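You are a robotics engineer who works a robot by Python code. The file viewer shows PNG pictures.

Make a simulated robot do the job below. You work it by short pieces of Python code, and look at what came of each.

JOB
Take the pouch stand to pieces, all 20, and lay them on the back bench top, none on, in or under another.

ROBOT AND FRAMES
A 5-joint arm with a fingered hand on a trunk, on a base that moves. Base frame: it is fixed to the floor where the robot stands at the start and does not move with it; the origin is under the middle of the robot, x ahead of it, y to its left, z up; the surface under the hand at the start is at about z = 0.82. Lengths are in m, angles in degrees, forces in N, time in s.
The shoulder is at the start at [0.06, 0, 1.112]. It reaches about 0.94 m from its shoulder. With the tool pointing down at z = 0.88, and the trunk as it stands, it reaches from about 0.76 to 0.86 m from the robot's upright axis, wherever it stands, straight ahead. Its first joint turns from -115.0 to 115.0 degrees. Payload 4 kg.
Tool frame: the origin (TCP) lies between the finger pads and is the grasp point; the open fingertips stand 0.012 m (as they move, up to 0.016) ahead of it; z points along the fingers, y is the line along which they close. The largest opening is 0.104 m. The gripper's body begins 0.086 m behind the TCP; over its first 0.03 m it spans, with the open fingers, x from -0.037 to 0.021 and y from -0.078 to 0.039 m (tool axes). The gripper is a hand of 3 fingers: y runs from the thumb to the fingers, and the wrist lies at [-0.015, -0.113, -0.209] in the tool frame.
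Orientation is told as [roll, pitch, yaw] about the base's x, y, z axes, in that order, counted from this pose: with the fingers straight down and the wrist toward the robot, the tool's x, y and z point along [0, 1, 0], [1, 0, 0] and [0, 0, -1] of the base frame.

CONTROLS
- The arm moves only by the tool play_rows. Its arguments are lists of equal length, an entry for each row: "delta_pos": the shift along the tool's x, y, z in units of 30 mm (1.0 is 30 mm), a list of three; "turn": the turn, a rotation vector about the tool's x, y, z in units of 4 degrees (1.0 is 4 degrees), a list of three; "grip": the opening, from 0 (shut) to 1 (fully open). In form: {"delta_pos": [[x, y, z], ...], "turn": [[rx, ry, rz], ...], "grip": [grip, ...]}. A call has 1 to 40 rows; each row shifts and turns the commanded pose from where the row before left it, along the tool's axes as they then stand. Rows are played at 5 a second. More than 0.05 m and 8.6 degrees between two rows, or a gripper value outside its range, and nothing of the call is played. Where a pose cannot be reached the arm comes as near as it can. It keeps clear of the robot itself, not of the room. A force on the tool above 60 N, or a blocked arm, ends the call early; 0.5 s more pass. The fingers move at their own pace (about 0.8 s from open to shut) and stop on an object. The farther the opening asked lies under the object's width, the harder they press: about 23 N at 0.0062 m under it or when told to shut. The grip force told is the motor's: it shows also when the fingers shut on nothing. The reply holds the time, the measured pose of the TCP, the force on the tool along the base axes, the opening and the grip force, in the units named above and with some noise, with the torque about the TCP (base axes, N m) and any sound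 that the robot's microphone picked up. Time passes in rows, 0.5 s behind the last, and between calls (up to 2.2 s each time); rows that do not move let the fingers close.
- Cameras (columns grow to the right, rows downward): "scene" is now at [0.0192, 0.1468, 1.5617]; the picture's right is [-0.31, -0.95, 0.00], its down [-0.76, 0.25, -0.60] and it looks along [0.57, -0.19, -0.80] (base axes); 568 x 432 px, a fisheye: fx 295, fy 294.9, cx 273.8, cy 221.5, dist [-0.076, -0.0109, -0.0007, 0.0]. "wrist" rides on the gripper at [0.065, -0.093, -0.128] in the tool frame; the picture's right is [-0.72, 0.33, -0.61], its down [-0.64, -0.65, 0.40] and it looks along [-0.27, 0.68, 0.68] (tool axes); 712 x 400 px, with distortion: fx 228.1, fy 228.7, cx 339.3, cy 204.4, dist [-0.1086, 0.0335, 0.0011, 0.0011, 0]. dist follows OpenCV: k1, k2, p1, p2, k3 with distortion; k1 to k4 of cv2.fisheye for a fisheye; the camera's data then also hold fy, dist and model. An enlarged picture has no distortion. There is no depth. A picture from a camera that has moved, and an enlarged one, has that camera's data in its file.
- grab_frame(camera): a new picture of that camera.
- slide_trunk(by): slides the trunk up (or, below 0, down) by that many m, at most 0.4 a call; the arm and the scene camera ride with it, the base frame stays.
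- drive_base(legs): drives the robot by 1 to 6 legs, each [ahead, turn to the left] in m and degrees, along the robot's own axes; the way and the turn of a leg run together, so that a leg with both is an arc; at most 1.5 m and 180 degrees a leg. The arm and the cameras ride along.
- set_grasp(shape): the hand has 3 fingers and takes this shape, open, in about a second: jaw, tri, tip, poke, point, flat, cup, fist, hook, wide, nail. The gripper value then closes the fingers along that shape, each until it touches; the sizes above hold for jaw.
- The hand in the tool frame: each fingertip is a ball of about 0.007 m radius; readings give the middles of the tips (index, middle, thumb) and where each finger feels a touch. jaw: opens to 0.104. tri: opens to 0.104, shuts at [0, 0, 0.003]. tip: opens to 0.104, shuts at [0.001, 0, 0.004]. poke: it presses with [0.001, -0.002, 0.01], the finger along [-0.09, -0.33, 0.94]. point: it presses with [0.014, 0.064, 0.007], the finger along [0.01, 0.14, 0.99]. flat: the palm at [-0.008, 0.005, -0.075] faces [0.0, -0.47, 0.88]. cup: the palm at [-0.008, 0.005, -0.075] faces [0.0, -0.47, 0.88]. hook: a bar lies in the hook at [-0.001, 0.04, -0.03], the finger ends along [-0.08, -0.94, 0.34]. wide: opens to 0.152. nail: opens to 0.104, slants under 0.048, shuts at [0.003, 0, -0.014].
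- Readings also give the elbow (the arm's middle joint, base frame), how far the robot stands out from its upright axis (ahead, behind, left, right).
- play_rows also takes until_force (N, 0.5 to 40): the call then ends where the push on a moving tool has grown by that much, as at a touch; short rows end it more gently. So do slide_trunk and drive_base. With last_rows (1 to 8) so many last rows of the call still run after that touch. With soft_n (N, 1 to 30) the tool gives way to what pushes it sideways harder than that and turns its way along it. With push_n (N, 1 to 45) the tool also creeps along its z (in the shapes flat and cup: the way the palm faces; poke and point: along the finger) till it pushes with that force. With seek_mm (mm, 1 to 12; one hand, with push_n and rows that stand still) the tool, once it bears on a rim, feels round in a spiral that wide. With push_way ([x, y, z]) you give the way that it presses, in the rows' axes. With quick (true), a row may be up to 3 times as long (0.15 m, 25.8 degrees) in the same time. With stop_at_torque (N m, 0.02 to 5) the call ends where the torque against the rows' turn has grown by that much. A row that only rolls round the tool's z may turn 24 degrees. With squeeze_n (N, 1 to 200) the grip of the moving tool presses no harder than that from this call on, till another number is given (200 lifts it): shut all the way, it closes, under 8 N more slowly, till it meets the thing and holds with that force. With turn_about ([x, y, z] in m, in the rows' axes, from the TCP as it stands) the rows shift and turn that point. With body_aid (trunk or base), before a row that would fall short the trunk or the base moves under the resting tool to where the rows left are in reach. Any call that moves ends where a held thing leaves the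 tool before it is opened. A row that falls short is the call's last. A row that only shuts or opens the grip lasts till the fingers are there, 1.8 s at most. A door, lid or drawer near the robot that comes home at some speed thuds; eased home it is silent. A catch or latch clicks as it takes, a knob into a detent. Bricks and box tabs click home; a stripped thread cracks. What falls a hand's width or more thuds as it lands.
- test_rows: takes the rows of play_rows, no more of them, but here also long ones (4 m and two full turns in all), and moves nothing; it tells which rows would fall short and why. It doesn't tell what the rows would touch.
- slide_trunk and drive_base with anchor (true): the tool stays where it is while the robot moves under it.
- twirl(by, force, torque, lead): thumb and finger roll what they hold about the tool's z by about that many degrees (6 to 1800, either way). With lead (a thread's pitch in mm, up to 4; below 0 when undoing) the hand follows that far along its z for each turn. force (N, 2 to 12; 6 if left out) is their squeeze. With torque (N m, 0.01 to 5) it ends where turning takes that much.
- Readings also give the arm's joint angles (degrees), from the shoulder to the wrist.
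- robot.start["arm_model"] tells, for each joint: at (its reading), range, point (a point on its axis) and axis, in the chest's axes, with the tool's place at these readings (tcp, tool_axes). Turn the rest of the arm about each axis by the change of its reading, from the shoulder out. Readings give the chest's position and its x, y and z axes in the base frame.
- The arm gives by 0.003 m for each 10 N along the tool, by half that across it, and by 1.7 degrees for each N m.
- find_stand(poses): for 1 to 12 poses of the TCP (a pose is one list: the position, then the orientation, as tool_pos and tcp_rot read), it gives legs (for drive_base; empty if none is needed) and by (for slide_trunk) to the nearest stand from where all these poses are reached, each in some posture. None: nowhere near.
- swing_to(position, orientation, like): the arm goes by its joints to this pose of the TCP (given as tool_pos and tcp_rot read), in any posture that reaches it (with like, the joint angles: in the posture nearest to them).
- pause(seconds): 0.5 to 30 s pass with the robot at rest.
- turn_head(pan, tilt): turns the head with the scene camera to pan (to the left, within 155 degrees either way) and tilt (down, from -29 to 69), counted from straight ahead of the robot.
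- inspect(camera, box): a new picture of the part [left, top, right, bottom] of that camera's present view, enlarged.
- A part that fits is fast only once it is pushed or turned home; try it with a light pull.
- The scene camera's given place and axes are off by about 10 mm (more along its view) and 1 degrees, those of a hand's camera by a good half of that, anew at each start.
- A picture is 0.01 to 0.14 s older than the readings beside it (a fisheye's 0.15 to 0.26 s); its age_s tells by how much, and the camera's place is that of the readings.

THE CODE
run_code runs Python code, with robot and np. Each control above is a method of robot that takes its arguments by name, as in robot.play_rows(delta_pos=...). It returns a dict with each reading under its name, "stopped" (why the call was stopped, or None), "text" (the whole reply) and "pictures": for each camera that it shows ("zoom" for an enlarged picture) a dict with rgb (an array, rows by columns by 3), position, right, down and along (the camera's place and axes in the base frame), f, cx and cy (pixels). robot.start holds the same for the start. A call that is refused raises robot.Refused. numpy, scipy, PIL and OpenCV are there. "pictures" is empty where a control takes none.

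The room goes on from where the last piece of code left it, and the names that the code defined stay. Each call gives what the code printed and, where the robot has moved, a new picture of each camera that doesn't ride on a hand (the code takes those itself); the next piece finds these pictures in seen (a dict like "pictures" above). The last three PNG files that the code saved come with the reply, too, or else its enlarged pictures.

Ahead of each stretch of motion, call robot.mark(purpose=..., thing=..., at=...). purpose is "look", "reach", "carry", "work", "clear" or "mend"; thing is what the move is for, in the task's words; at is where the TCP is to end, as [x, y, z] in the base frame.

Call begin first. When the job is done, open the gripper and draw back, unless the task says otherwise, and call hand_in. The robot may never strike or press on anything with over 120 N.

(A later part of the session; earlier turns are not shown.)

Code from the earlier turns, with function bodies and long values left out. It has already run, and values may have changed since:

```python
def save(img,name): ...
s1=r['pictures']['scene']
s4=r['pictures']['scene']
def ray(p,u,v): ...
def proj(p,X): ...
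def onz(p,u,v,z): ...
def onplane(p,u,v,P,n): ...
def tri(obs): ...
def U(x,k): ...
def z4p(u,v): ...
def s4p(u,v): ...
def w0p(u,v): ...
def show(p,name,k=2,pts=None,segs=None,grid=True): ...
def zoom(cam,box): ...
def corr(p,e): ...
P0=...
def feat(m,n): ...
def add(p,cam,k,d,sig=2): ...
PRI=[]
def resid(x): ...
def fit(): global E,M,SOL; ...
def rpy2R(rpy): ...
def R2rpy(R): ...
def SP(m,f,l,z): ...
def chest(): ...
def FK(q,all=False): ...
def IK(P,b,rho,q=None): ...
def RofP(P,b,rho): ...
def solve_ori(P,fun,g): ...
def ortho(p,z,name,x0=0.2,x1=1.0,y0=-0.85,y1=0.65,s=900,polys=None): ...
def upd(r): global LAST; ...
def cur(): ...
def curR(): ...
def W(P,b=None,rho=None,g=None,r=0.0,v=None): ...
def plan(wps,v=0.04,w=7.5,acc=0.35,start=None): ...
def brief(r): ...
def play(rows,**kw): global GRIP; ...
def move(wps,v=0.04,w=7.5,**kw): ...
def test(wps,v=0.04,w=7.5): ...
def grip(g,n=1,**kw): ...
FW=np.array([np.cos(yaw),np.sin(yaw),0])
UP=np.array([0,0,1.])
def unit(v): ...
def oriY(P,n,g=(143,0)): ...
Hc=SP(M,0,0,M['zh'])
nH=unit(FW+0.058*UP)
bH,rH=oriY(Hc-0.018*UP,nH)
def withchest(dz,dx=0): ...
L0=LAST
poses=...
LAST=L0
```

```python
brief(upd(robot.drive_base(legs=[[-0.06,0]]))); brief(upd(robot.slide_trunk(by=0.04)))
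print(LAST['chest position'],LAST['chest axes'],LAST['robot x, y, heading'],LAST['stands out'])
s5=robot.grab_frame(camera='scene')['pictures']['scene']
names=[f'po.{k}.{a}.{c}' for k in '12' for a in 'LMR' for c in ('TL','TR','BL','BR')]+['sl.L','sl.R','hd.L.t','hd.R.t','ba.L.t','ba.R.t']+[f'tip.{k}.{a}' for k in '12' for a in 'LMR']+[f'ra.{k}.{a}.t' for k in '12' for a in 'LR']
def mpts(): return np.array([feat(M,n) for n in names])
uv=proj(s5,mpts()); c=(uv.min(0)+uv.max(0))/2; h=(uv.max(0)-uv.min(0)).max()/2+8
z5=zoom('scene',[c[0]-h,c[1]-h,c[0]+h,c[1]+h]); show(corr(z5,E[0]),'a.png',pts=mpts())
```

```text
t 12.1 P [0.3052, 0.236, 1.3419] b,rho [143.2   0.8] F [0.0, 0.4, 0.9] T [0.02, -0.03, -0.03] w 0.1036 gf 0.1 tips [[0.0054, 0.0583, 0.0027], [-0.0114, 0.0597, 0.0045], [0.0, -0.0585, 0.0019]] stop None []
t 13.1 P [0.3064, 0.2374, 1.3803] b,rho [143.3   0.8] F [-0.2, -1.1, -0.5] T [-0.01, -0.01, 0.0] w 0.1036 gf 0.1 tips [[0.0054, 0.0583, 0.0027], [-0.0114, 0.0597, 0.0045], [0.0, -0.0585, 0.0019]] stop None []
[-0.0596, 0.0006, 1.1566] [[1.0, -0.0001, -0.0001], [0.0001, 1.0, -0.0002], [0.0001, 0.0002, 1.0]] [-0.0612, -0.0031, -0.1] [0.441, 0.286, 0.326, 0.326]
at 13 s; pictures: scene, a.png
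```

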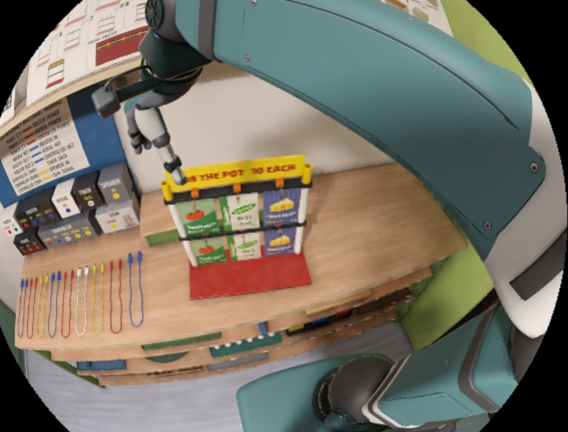

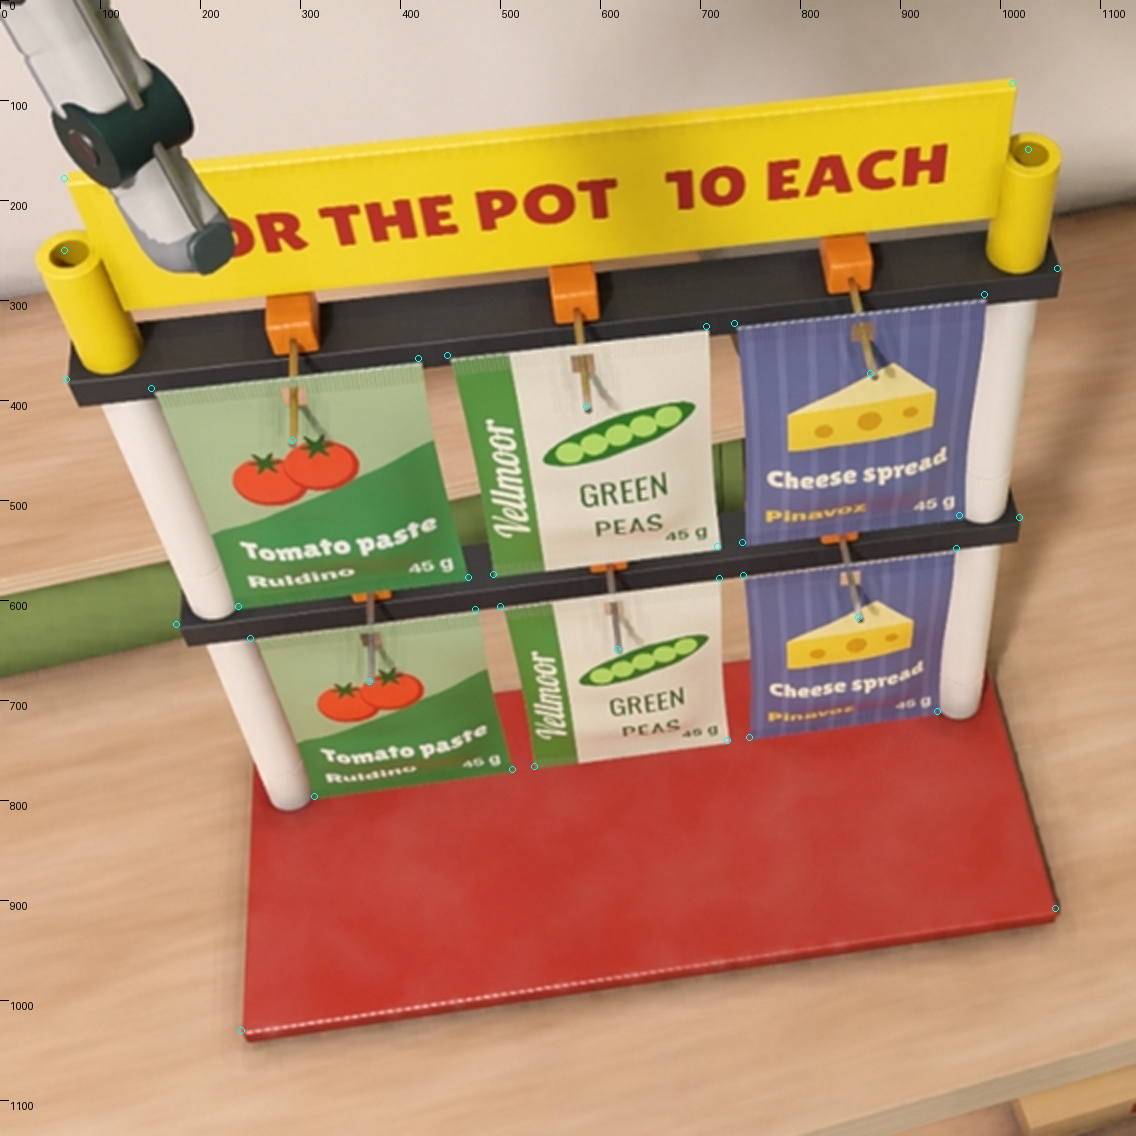

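```python
add(z5,0,2,{'sl.L':(69,254),'sl.R':(1030,154),'hd.R.t':(1015,88),'ra.2.L.t':(67,380),'ra.2.L.b':(80,406),'ra.2.R.t':(1061,272),'ra.2.R.b':(1058,297),'ra.1.L.t':(179,623),'ra.1.R.t':(1021,521),'ba.L.t':(243,1033),'ba.R.t':(1058,913),'po.2.L.TL':(154,393),'po.2.L.TR':(422,361),'po.2.M.TL':(450,358),'po.2.M.TR':(709,330),'po.2.R.TL':(737,327),'po.2.R.TR':(987,299),'tip.2.L':(293,443),'tip.2.M':(588,409),'tip.2.R':(874,376)},2)
fit(); Hc=SP(M,0,0,M['zh']); print(Hc)
bH,rH=oriY(Hc-0.018*UP,nH)
zH=RofP(Hc,bH,rH)[:,2]
pre=Hc-0.018*UP-0.06*zH
test([W(pre,bH,rH,0.55)])
move([W(pre,bH,rH,0.55)])
def wz(X,half=0.1,name='a.png',k=1.6,pts=None,segs=None):
    w=robot.grab_frame(camera='wrist')['pictures']['wrist']; c=proj(w,X)[0]; h=half/np.linalg.norm(np.array(X)-w['position'])*228
    z=zoom('wrist',[max(0,c[0]-h*1.78),max(0,c[1]-h),min(712,c[0]+h*1.78),min(400,c[1]+h)]); show(corr(z,E[1]),name,k=k,pts=pts,segs=segs); return z
w1=robot.grab_frame(camera='wrist')['pictures']['wrist']; show(corr(w1,E[1]),'b.png',pts=mpts())
```

```text
X0=0.5125(5.9) Y0=0.1242(1.7) yaw=-0.0395(3.3) zb=0.8315(8.2) tb=0.0109(2.1) Lr=0.1800(1.6) dr=0.0112(2.3) tr=0.0130(0.6) zr1=0.9940(6.4) zr2=1.1442(5.1) zs=1.1944(5.0) Lp=0.1663(1.7) zh=1.2269(4.7) zhb=1.1680(5.2) Lh=0.1567(1.6) th=0.0026(0.5) Sh=0.1009(0.9) hw=0.0080(0.3) bf=0.0087(2.3) bh=0.0140(0.6) rz=0.0056(0.7) tf=0.0537(2.4) tz=-0.0016(1.0) pf=0.0324(2.3) pt=0.0106(0.8) pb=-0.1171(1.5) pw=0.0454(0.4) Lb=0.1860(1.8) fb=0.1236(2.9) lx=-0.0689(4.4) ly=-0.0003(1.9)
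[[ 0.0118  0.0072  0.0118  0.006  -0.0079 -0.0021]
 [-0.0024 -0.0004 -0.0019  0.0107 -0.0003 -0.0084]] [0.0018 0.0016 0.0027 0.0025 0.0021 0.0023 0.0016 0.0015 0.0044 0.0035
 0.003  0.0032]
rms 0.9804557522085049 [('hd.L.b', np.float64(-3.1)), ('po.2.L.BL', np.float64(3.3)), ('hd.R.b', np.float64(3.0)), ('hk.2.R.TL', np.float64(3.1)), ('po.2.R.BR', np.float64(-3.2)), ('po.2.R.BL', np.float64(-4.6)), ('po.1.M.TL', np.float64(-2.8))]
[0.4853 0.1251 1.2269]
9 rows; q range [-35. -18.  98.  36.   1.] [-10.  -6. 108.  63.  18.]
every row is in reach
fingertips at the last pose, as now bent (base frame): [[0.539, 0.115, 1.271], [0.54, 0.098, 1.266], [0.423, 0.117, 1.263]]
t 15.4 P [0.4823, 0.1113, 1.2681] b,rho [138.2  17.7] F [0.4, 0.1, 0.4] T [0.0, -0.02, -0.04] w 0.0516 gf 0.1 tips [[0.0058, 0.034, 0.0028], [-0.0107, 0.0323, 0.0046], [-0.0001, -0.0315, 0.0032]] stop None ["joints allow a turn about the tool's z of: [0.0, 0.0]"]
at 15 s; pictures: scene, b.png
```

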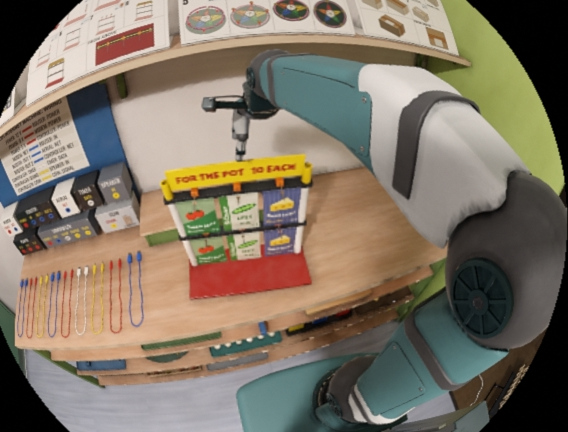

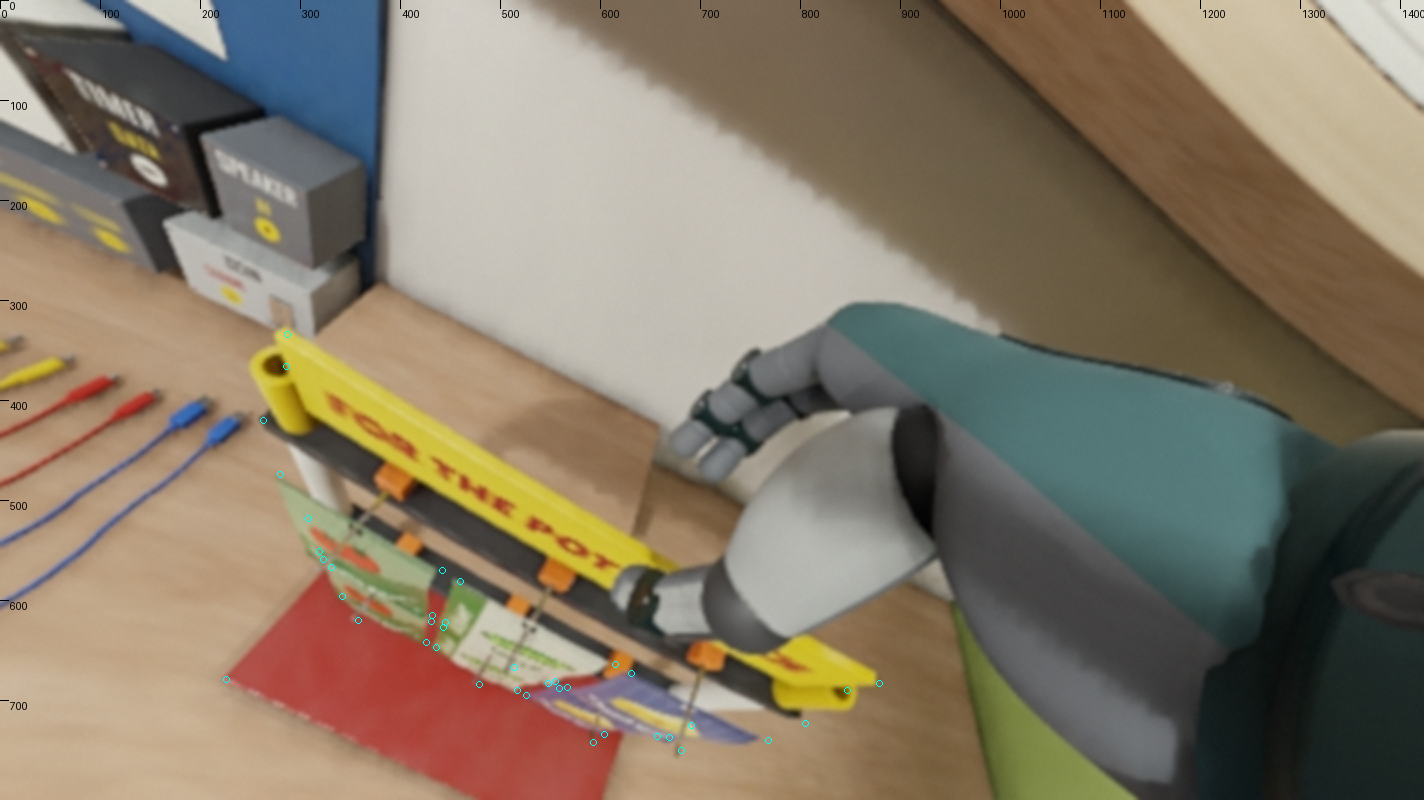

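```python
w1a=zoom('wrist',[110,150,300,300]); w1b=zoom('wrist',[210,260,360,380]); w1c=zoom('wrist',[290,290,450,395])
show(w1a,'a.png');show(w1b,'b.png');show(w1c,'c.png')
```

```text
at 15 s; pictures: a.png, b.png, c.png
```

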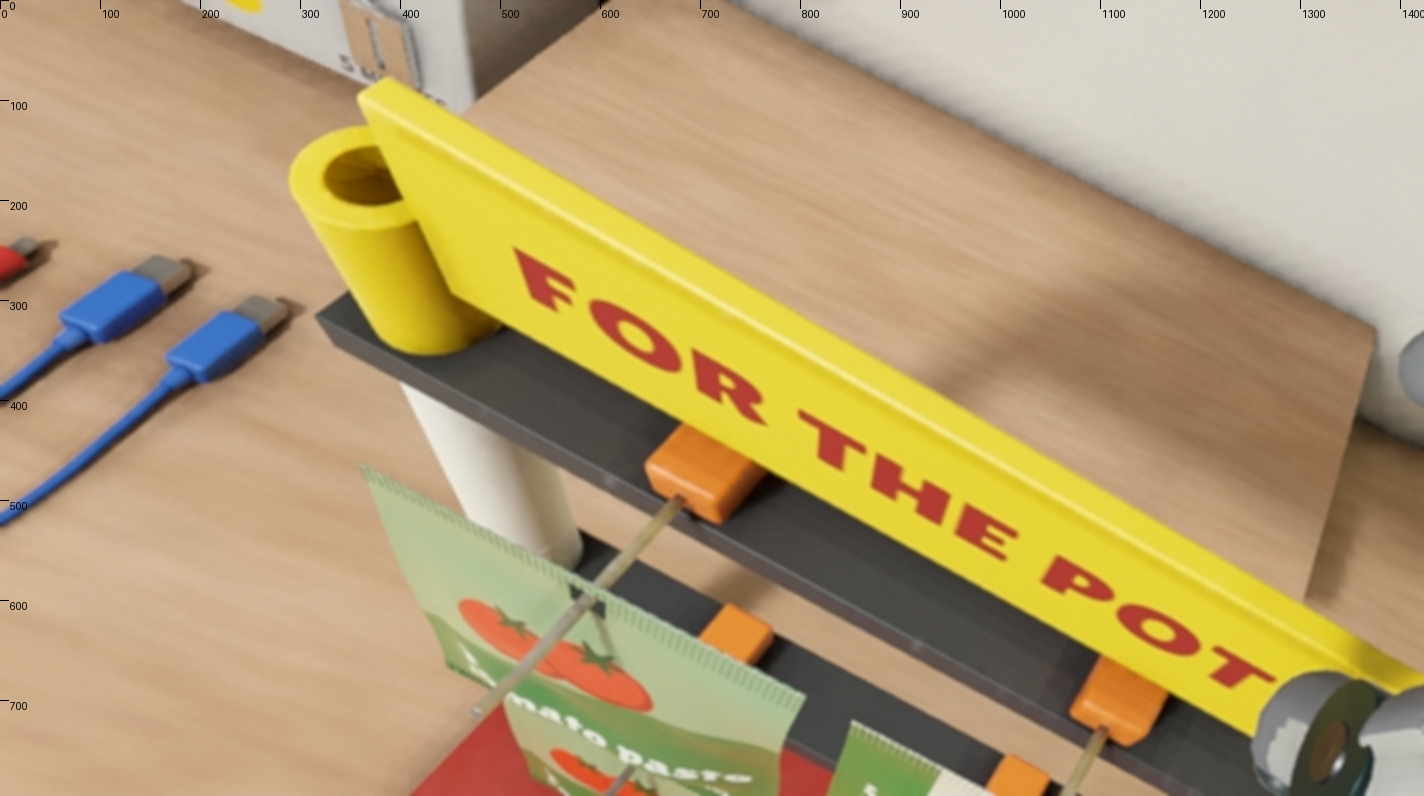

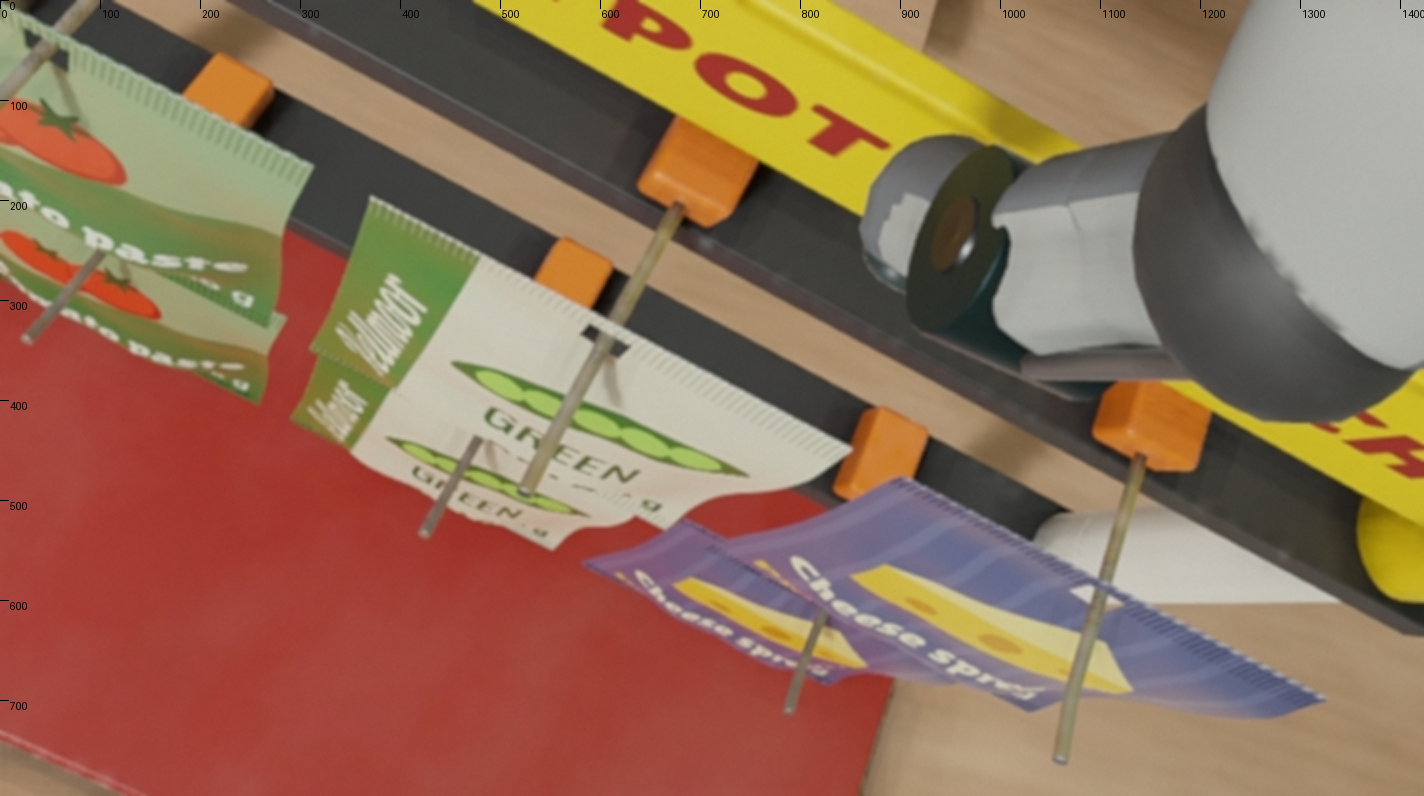

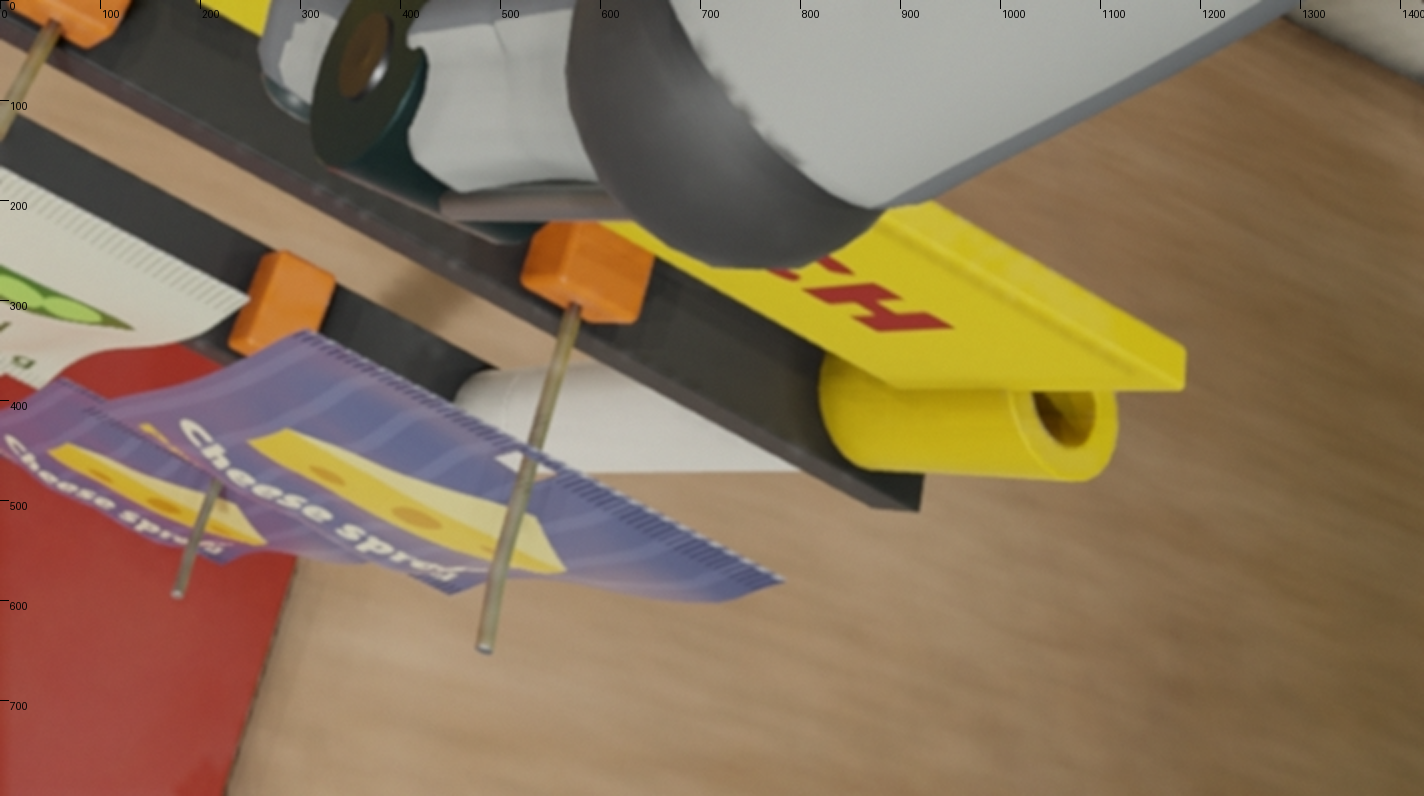

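```python
add(w1a,1,2,{'sl.L':(372,176),'hd.L.t':(357,96),'hd.L.r':(388,76),'hd.L.b':(451,292),'ra.2.L.t':(315,316),'ra.2.L.b':(334,344),'hk.2.L.TL':(644,466),'hk.2.L.TR':(712,504),'hk.2.L.BR':(722,524),'root.2.L':(681,500),'tip.2.L':(477,713),'po.2.L.TL':(360,463),'po.2.L.TR':(806,696),'po.2.M.TL':(852,720),'po.2.L.BL':(446,665),'root.2.M':(1103,731)},3)
add(w1b,1,2,{'root.2.M':(679,207),'tip.2.M':(525,491),'tip.1.M':(425,534),'tip.1.L':(28,340),'tip.1.R':(790,711),'tip.2.R':(1061,760),'root.2.R':(1140,459),'po.2.M.TL':(372,196),'po.2.M.TR':(853,449),'po.2.R.TL':(901,476),'po.2.R.TR':(1327,700),'po.2.L.TR':(314,166),'po.1.L.TR':(287,316),'po.1.L.BR':(261,404),'po.2.M.BL':(309,348),'po.1.M.BL':(291,417),'po.1.M.BR':(553,550),'po.1.R.BL':(582,562),'po.1.R.TL':(684,520),'po.2.M.BR':(667,528),'po.2.R.BR':(1030,711),'hk.2.M.TL':(637,187),'hk.2.M.TR':(731,219)},3)
add(w1c,1,2,{'hd.R.t':(1185,390),'hd.R.r':(1187,349),'hd.R.b':(893,387),'ra.2.R.t':(920,512),'sl.R':(1063,410),'tip.2.R':(485,649),'po.2.R.TR':(786,581)},3)
add(w1,1,2,{'ba.L.t':(227,680)},2)
P0.update(pfb=.035,pf1=.032,tz1=0.,Lhb=.156,hx=0.); keys=list(P0)
_feat=feat
def feat(m,n):
    t=n.split('.'); m=dict(m)
    if t[0]=='po':
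        if t[1]=='1': m['pfb']+=m['pf1']-m['pf']; m['pf']=m['pf1']
        if t[3][0]=='B': m['pf']=m['pfb']
    if t[0]=='tip' and t[1]=='1': m['tz']=m['tz1']
    if t[0]=='hd' and t[2]=='b': m['Lh']=m['Lhb']
    if t[0] in('hd','sl'): m['X0']+=m['hx']
    return _feat(m,n)
PRI.append(lambda m:m['hx']/0.001)
fit()
```

```text
X0=0.5227(2.2) Y0=0.1257(0.7) yaw=-0.0369(2.7) zb=0.8282(4.8) tb=0.0109(2.2) Lr=0.1812(0.8) dr=0.0109(1.2) tr=0.0137(0.5) zr1=0.9860(3.4) zr2=1.1404(2.8) zs=1.1911(2.6) Lp=0.1668(0.8) zh=1.2241(2.5) zhb=1.1646(2.7) Lh=0.1579(0.7) th=0.0025(0.2) Sh=0.1012(0.4) hw=0.0080(0.2) bf=0.0097(1.1) bh=0.0146(0.6) rz=0.0063(0.7) tf=0.0578(1.1) tz=0.0023(0.6) pf=0.0325(1.1) pt=0.0105(0.6) pb=-0.1099(0.9) pw=0.0455(0.2) Lb=0.1860(1.1) fb=0.1292(1.7) lx=-0.0822(3.1) ly=0.0005(1.2) pfb=0.0399(1.2) pf1=0.0317(1.2) tz1=0.0048(1.0) Lhb=0.1554(0.8) hx=0.0001(1.0)
[[ 0.009   0.0062  0.0157  0.0065 -0.0075 -0.004 ]
 [-0.0006 -0.0044  0.0042  0.0054 -0.0032 -0.0088]] [0.0012 0.0013 0.0016 0.0021 0.0019 0.0019 0.0011 0.0009 0.0023 0.0024
 0.002  0.0023]
rms 0.7597115999524866 [('hk.2.R.TL', np.float64(3.1)), ('hk.2.M.TL', np.float64(4.5)), ('hk.2.M.TL', np.float64(-4.1)), ('hd.R.b', np.float64(3.6))]
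at 15 s; pictures: none, as the robot has not moved
```

```python
nH=unit(FW+0.085*UP); AX=unit(UP-0.085*FW)
yaw=M['yaw']; FW=np.array([np.cos(yaw),np.sin(yaw),0]); LF=np.array([-np.sin(yaw),np.cos(yaw),0])
GH=SP(M,0,0,M['zh']-0.016)+0.001*LF; bH,rH=oriY(GH,nH); print(GH,bH,rH)
move([W(GH,bH,rH,0.25)],v=0.02)
grip(0.0)
z=wz(GH,0.07)
```

```text
[0.4916 0.128  1.2081] 136.6214438831169 17.94086267508604
t 17.1 P [0.492, 0.1288, 1.2084] b,rho [136.6  17.8] F [-0.3, -0.6, 0.7] T [-0.02, 0.0, 0.01] w 0.0263 gf 0.1 tips [[0.0066, 0.0149, 0.0026], [-0.0108, 0.0177, 0.003], [0.0008, -0.0161, 0.0004]] stop None ["joints allow a turn about the tool's z of: [0.0, 0.0]"]
t 18.8 P [0.4919, 0.1291, 1.2085] b,rho [136.7  17.9] F [0.7, 0.0, 0.4] T [0.01, 0.02, 0.06] w 0.0018 gf 22.4 tips [[0.0012, 0.0054, 0.0033], [-0.0114, 0.0057, 0.0043], [-0.0014, -0.0089, 0.0025]] stop None ['mean force: [0.06, -0.08, -0.05]', 'touch: [[0.0018, 0.0019, 0.0029], [-0.0098, 0.002, 0.0039], [-0.0023, -0.0044, 0.0013]]', "joints allow a turn about the tool's z of: [0.0, 0.0]"]
at 19 s; pictures: scene, a.png
```

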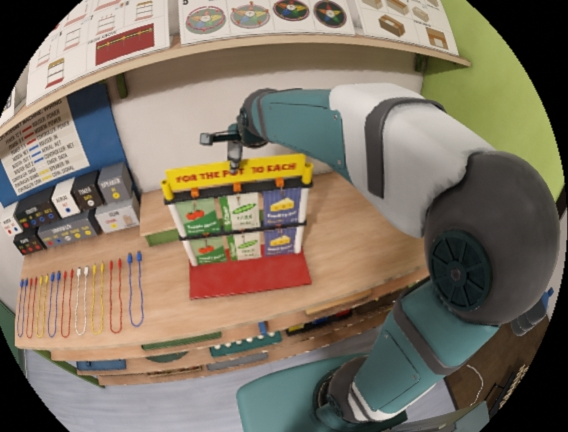

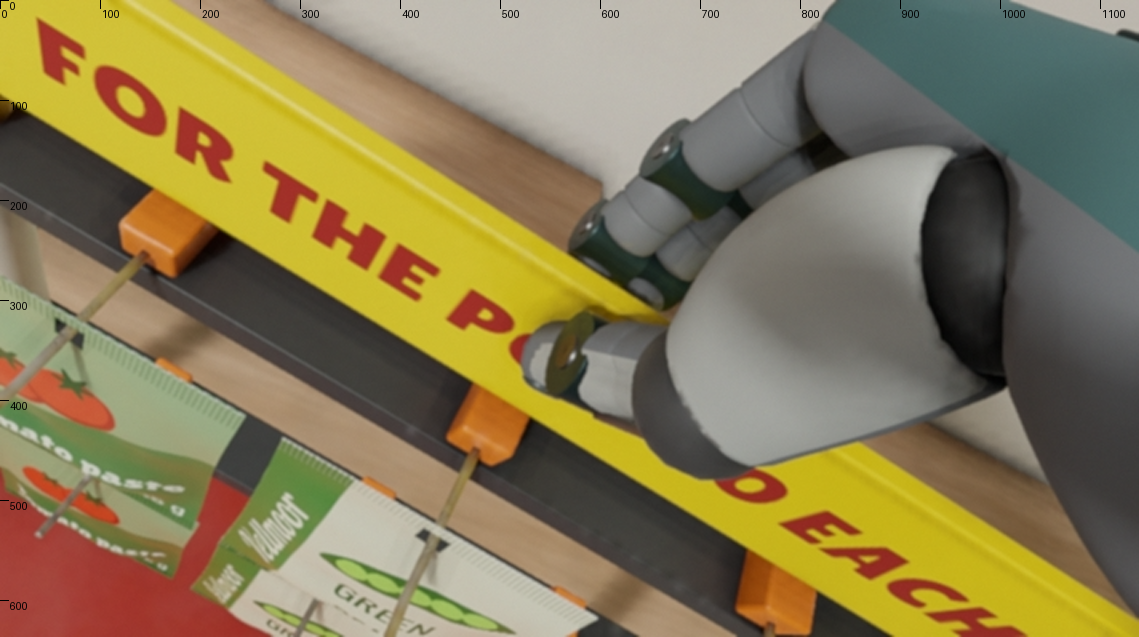

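```python
robot.mark(purpose='work',thing='the header sign: pull it off the posts',at=list(GH+0.045*AX))
P1=cur()[0]+0.045*AX; b1,r1=oriY(P1,nH)
move([W(P1,b1,r1)],v=0.01,until_force=8)
z=zoom('scene',[150,125,330,305]); show(corr(z,E[0]),'a.png',pts=mpts())
```

```text
t 21.6 P [0.4874, 0.1292, 1.2547] b,rho [136.6  18.4] F [0.1, 0.9, -0.1] T [-0.03, 0.01, 0.0] w 0.0014 gf 23.4 tips [[0.0043, 0.0062, 0.0035], [-0.0095, 0.0061, 0.0043], [-0.0004, -0.0093, 0.002]] stop None ['touch: [[0.0051, 0.0024, 0.0039], [-0.0103, 0.002, 0.0031], [0.0002, -0.0037, 0.002]]', "joints allow a turn about the tool's z of: [0.0, 0.0]"]
at 22 s; pictures: scene, a.png
```

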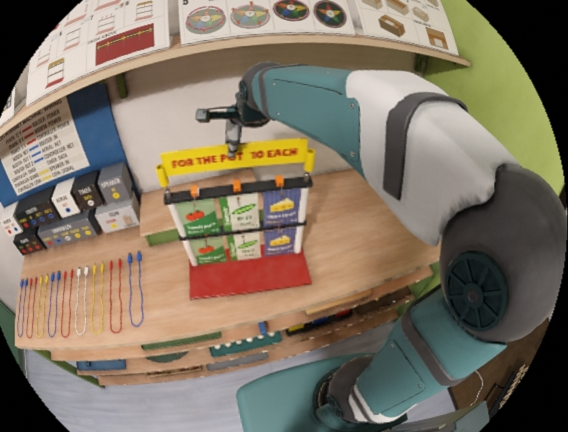

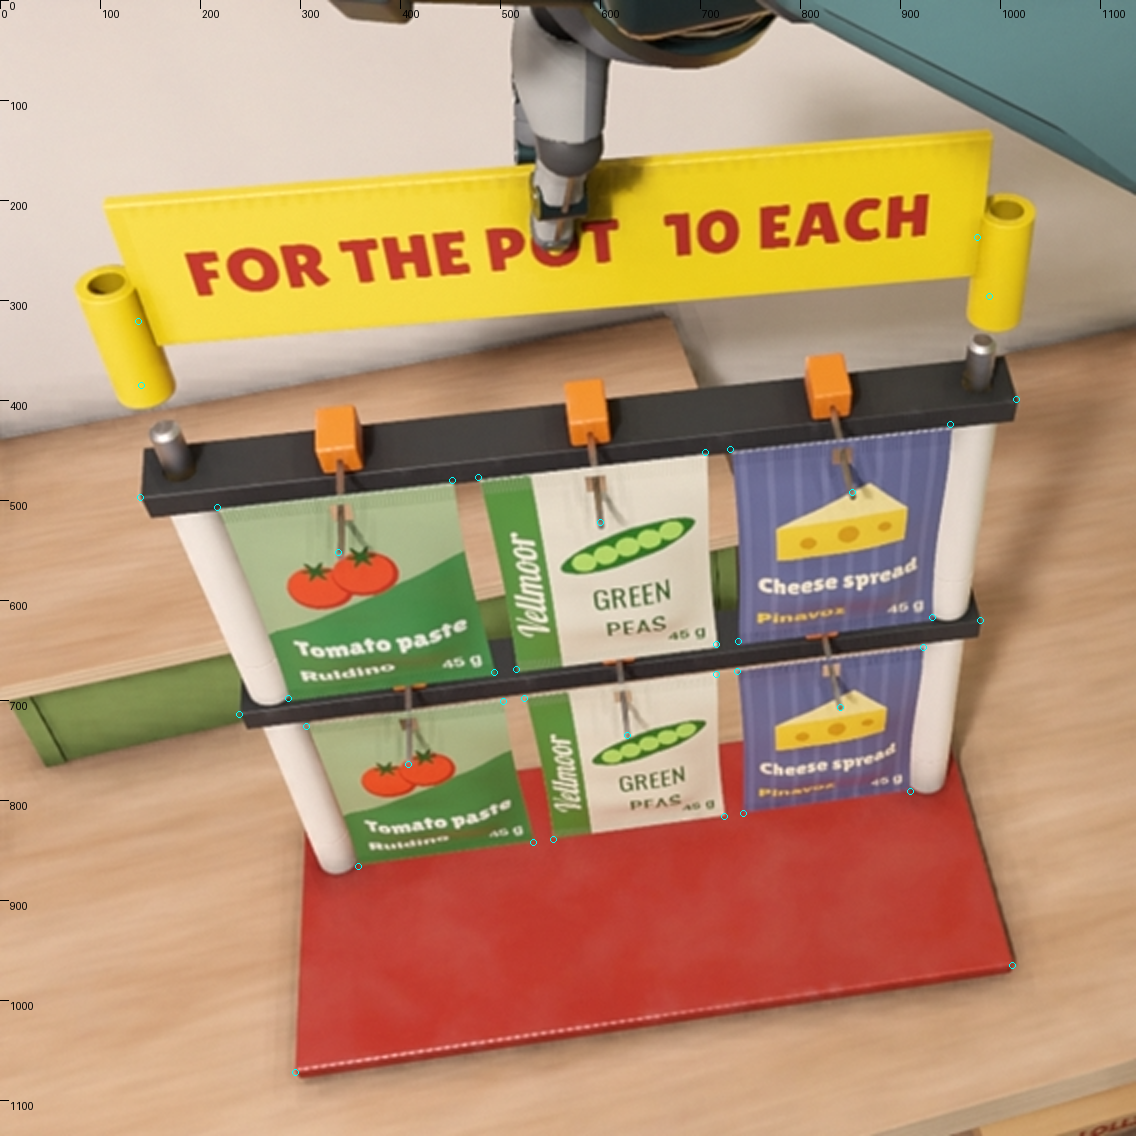

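```python
ZT=0.818
w=robot.grab_frame(camera='wrist')['pictures']['wrist']; wf=zoom('wrist',[290,130,490,280]); show(wf,'a.png')
Rg=RofP(GH,bH,rH); eH=Rg.T@LF; dH=-Rg.T@AX; print(eH,dH)
def pol(a,r,z): return np.array([r*np.cos(np.radians(a)),r*np.sin(np.radians(a)),z])
for tilt in (20,25,30):
    P=pol(-39,0.79,ZT+0.011+0.068*np.sin(np.radians(tilt)))
    for g in ((147,-165),(147,170)):
        b,rho=solve_ori(P,lambda R:[(R@eH)[2],(R@dH)[2]+np.sin(np.radians(tilt))],g); R=RofP(P,b,rho)
        print(tilt,b,rho,IK(P,b,rho),R@eH,R@dH)
ortho(corr(s5,E[0]),ZT,'o.png')
```

```text
[ 0.9773 -0.008   0.2116] [-0.2123  0.0003  0.9772]
20 146.46470178934976 -186.74003556238102 (array([  38.2424,   71.6288,   58.4876,   16.3482, -186.74  ]), np.False_) [-0.3578 -0.9338  0.    ] [ 0.8777 -0.3356 -0.342 ]
20 146.46472804091934 173.25993725826703 (array([ 38.2424,  71.6288,  58.4876,  16.3483, 173.2599]), np.False_) [-0.3578 -0.9338  0.    ] [ 0.8777 -0.3356 -0.342 ]
25 151.2048828703491 -189.8213433660925 (array([  38.3872,   72.3372,   53.6024,   25.2653, -189.8213]), np.False_) [-0.3168 -0.9485  0.    ] [ 0.8598 -0.2865 -0.4226]
25 151.20491543561104 170.1786838519259 (array([ 38.3872,  72.3372,  53.6024,  25.2653, 170.1787]), np.True_) [-0.3168 -0.9485 -0.    ] [ 0.8598 -0.2865 -0.4226]
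30 155.8503723449188 -193.98392358692396 (array([  38.5856,   73.9652,   47.2979,   34.5873, -193.9839]), np.False_) [-0.2578 -0.9662  0.    ] [ 0.8369 -0.2226 -0.5   ]
30 155.85037636094106 166.0160794260729 (array([ 38.5856,  73.9652,  47.2979,  34.5873, 166.0161]), np.True_) [-0.2578 -0.9662 -0.    ] [ 0.8369 -0.2226 -0.5   ]
at 22 s; pictures: a.png, o.png
```

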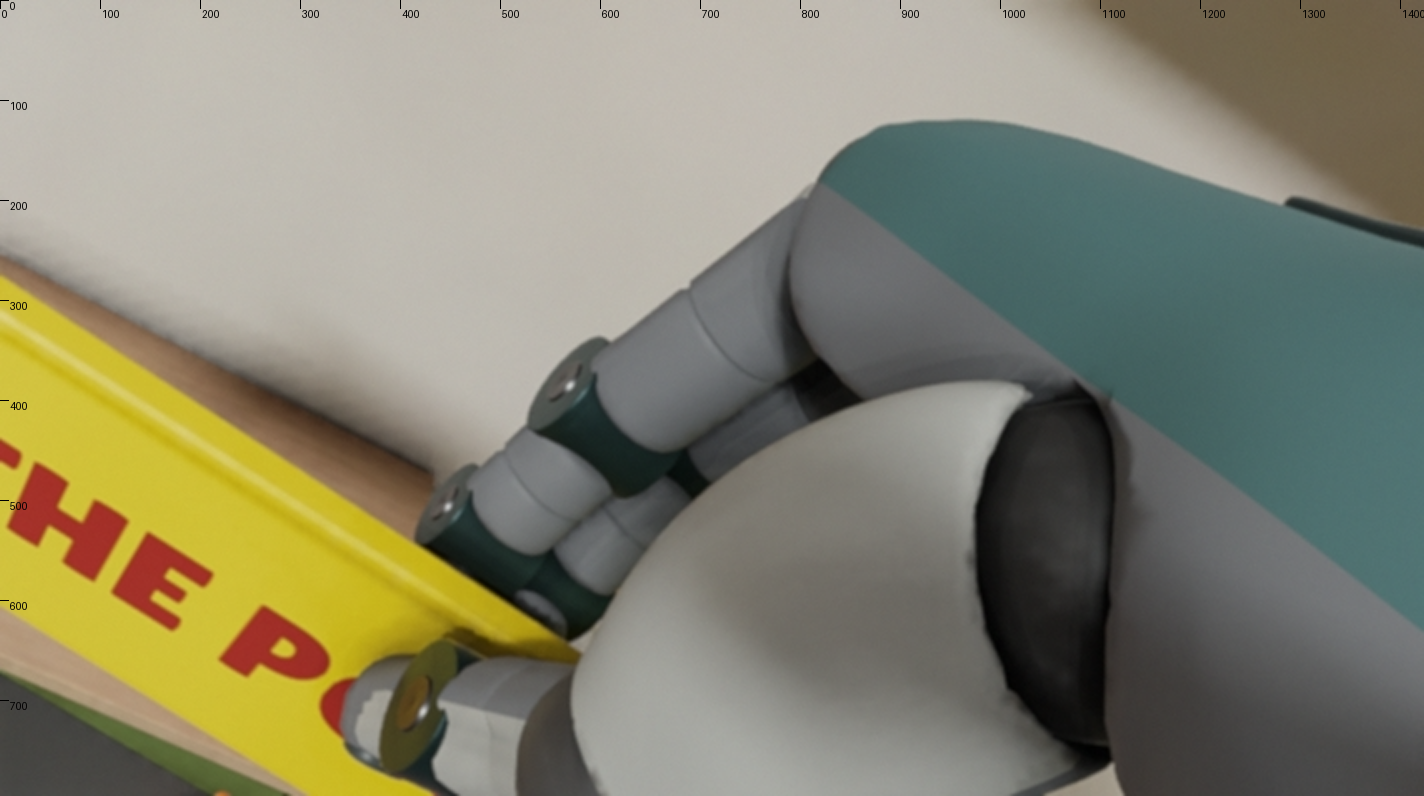

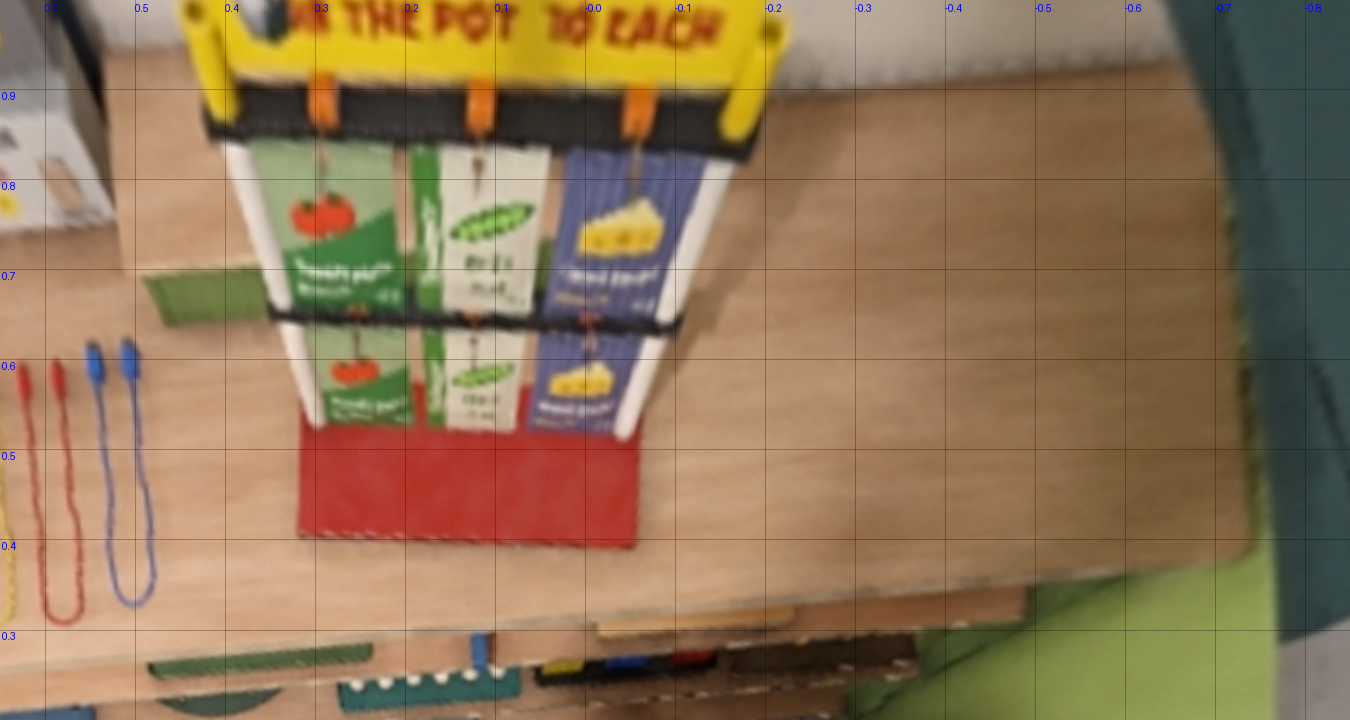

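```python
def totool(X): return curR().T@(np.array(X)-cur()[0])
wfc=corr(wf,E[1])
for n,(u,v),xt in (('DIP',(447,508),0.013),('PIP',(567,386),0.016),('kn',(880,128),0.018),('thIP',(415,710),0.010)):
    X=onplane(wfc,U(u,2),U(v,2),cur()[0]+curR()[:,0]*xt,curR()[:,0]); print(n,totool(X))
# shelf edge
s6=robot.grab_frame(camera='scene')['pictures']['scene']
print('shelf',tri([(corr(s1,E[0]),U(207,2.5),U(500,2.5)),(corr(s4,E[0]),U(0,2.5),U(290,2.5))]))
for z in (1.35,1.4,1.45): print(z,onz(corr(s1,E[0]),U(800,2.5),U(575,2.5),z),onz(corr(s6,E[0]),200,62,z),onz(corr(s6,E[0]),470,65,z),onz(corr(w1,E[1]),U(1200,2),U(150,2),z))
```

```text
DIP [ 0.013   0.0154 -0.0116]
PIP [ 0.016   0.0236 -0.036 ]
kn [ 0.018   0.0356 -0.0832]
thIP [ 0.01   -0.019  -0.0203]
shelf (array([0.0219, 0.142 , 1.5907]), [0.03689676607627559, 0.03689676607627537])
1.35 [0.9434 0.4745 1.35  ] [0.9216 0.1952 1.35  ] [ 1.2999 -1.4466  1.35  ] [0.1141 0.3338 1.35  ]
1.4 [0.7769 0.4262 1.4   ] [0.7293 0.185  1.4   ] [ 1.0312 -1.1249  1.4   ] [0.3835 0.1639 1.4   ]
1.45 [0.6104 0.3779 1.45  ] [0.5371 0.1747 1.45  ] [ 0.7625 -0.8032  1.45  ] [ 0.653 -0.006  1.45 ]
at 22 s; pictures: none, as the robot has not moved
```

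```python
def handpts(g):
    o=g*0.052; H=[]
    for x in (0.006,-0.011):
        H+=[(x,0.007+o,0.004,0.007),(x*1.1,0.0154+o*.85,-0.012,0.008),(x*1.3,0.0236+o*.55,-0.036,0.009),(x*1.5,0.028,-0.083,0.012)]
    H+=[(0,-0.008-o,0.003,0.007),(0,-0.019-o*.8,-0.02,0.009),(0,-0.035-o*.4,-0.055,0.014),(-0.008,-0.045,-0.1,0.03),(-0.008,0.005,-0.1,0.03),(-0.015,-0.06,-0.14,0.048),(-0.015,-0.113,-0.209,0.06),(0.065,-0.093,-0.128,0.028),(0.075,-0.11,-0.15,0.025)]
    return np.array(H)
BOX={'shelf':([0.64,-0.8,1.38],[1,1.2,1.8]),'table':([0.3,-0.75,0.7],[1,1.2,ZT]),'rwall':([0,-1,0],[1,-0.72,2]),'wall':([0.88,-1,0],[1.2,1,2]),'riser':([0.635,0.015,0.8],[0.9,0.49,0.90])}
BOX['stand']=([0.425,-0.065,0.8],[0.545,0.315,1.165])
def check(wps,held=None,v=0.04,w=7.5,start=None,skip=()):
    rows,X,Q,Rs=plan(wps,v,w,start=start); out={}
    for i,(x,R) in enumerate(zip(X,Rs)):
        H=handpts(x[5]); sets={'hand':(x[:3]+H[:,:3]@R.T,H[:,3])}
        J=FK(Q[i],True); sets['arm']=(np.linspace(J[2],J[3],6),np.full(6,0.065))
        if held is not None: sets['held']=(x[:3]+held@R.T,np.zeros(len(held)))
        for sn,(pts,rad) in sets.items():
            for bn,(lo,hi) in BOX.items():
                if bn in skip: continue
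                d=np.maximum(np.array(lo)-pts,pts-np.array(hi)); dd=np.where(d.max(1)>0,np.linalg.norm(np.maximum(d,0),axis=1),d.max(1))-rad
                k=sn+'-'+bn
                if k not in out or dd.min()<out[k][0]: out[k]=(round(float(dd.min()),3),i)
    print(len(X)-1,'rows',Q.min(0).round(),Q.max(0).round(),{k:v for k,v in out.items() if v[0]<0.05}); return rows
heldH=np.array([a*eH+b*dH+c*np.array([0,1,0]) for a in np.linspace(-.18,.18,13) for b in (-0.016,0.068) for c in (-.01,.01)])
t=np.radians(23); PH=pol(-32,0.82,ZT+0.0106+0.068*np.sin(t))
b,rho=solve_ori(PH,lambda R:[(R@eH)[2],(R@dH)[2]+np.sin(t)],(149,171)); print(PH,b,rho); bP,rP=b,rho
wps=[W(pol(5,0.51,1.275),137,18,r=0.05),W(pol(-28,0.56,1.26),140,35,r=0.12),W(pol(-32,0.76,1.0),bP,rP-8,r=0.06),W(PH+[0,0,0.018],bP,rP)]
rows=check(wps,heldH)
```

```text
[ 0.6954 -0.4345  0.8552] 149.31732025028725 171.51283318880337
32 rows [-12.  -5.  42.  24.  18.] [ 33.  77. 109.  37. 172.] {'hand-table': (0.037, 32), 'held-table': (0.019, 32), 'held-stand': (0.02, 0)}
at 22 s; pictures: none, as the robot has not moved
```

```python
robot.mark(purpose='carry',thing='the header sign',at=list(PH))
r=play(rows)
if not r['stopped']:
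    move([W(PH-[0,0,0.008],bP,rP)],v=0.004,until_force=1.5)
w=robot.grab_frame(camera='wrist')['pictures']['wrist']; show(corr(w,E[1]),'a.png',pts=cur()[0]+heldH@curR().T)
```

```text
t 28.5 P [0.6991, -0.4346, 0.8741] b,rho [149.3 171.7] F [-0.6, 0.5, -1.5] T [-0.01, 0.02, -0.02] w 0.0017 gf 22.9 tips [[0.0043, 0.0062, 0.0035], [-0.0095, 0.0061, 0.0043], [0.0002, -0.0077, 0.0023]] stop None ['touch: [[0.005, 0.0017, 0.004], [-0.0104, 0.0016, 0.0036], [-0.0003, -0.0039, 0.0024]]', "joints allow a turn about the tool's z of: [0.0, 0.0]"]
t 30.7 P [0.6942, -0.4342, 0.8512] b,rho [149.3 171.6] F [-0.1, 0.1, 0.8] T [0.09, 0.02, 0.03] w 0.0013 gf 22.8 tips [[0.0075, 0.0059, 0.0029], [-0.0112, 0.0063, 0.0033], [0.0013, -0.009, 0.0022]] stop stopped in row 9: the force on the tool changed by as much as was asked; the commanded pose now lies on the row's line, as far along as the tool got ['touch: [[0.0071, 0.002, 0.0029], [-0.011, 0.0012, 0.0031], [0.0011, -0.004, 0.0027]]', "joints allow a turn about the tool's z of: [0.0, 0.0]", "stopped in row 9: the force on the tool changed by as much as was asked; the commanded pose now lies on the row's line, as far along as the tool got"]
at 31 s; pictures: scene, a.png
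```

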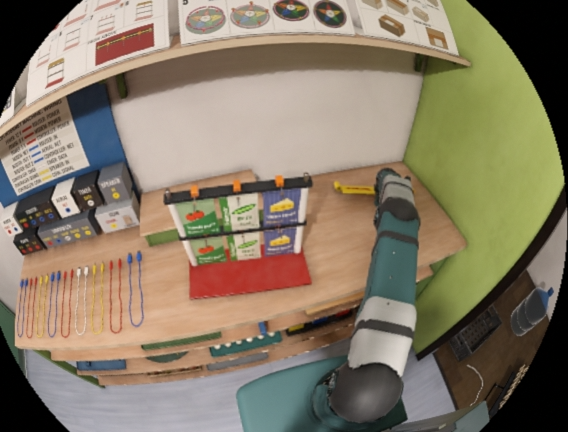

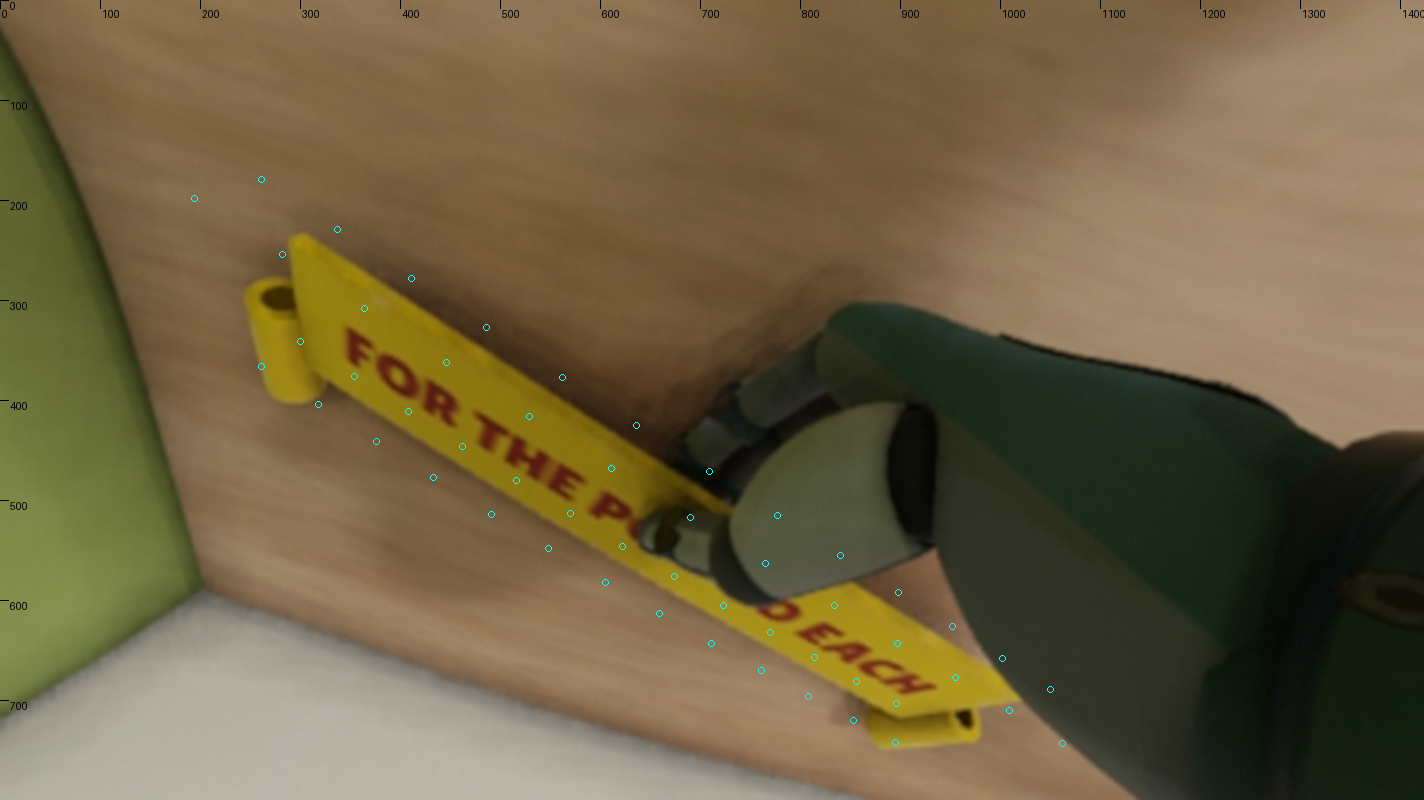

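```python
P=cur()[0]; dh=curR()@dH; dh[2]=0; dh=unit(dh)
robot.mark(purpose='clear',thing='the header sign',at=list(P-0.03*dh+0.012*UP))
move([W(P,g=0.22),W(P-0.03*dh+0.012*UP)],v=0.02)
w=robot.grab_frame(camera='wrist')['pictures']['wrist']; show(corr(w,E[1]),'a.png',pts=cur()[0]+heldH@curR().T)
```

```text
t 33.0 P [0.6639, -0.4303, 0.8631] b,rho [149.1 171.6] F [0.2, 0.6, -0.4] T [-0.04, -0.03, 0.01] w 0.0265 gf 0.2 tips [[0.0066, 0.0189, 0.0044], [-0.0104, 0.0257, 0.0052], [-0.0001, -0.0187, 0.0028]] stop None ['touch: [[0.0062, 0.0135, 0.0041], -, -]', "joints allow a turn about the tool's z of: [0.0, 0.0]"]
at 33 s; pictures: scene, a.png
```

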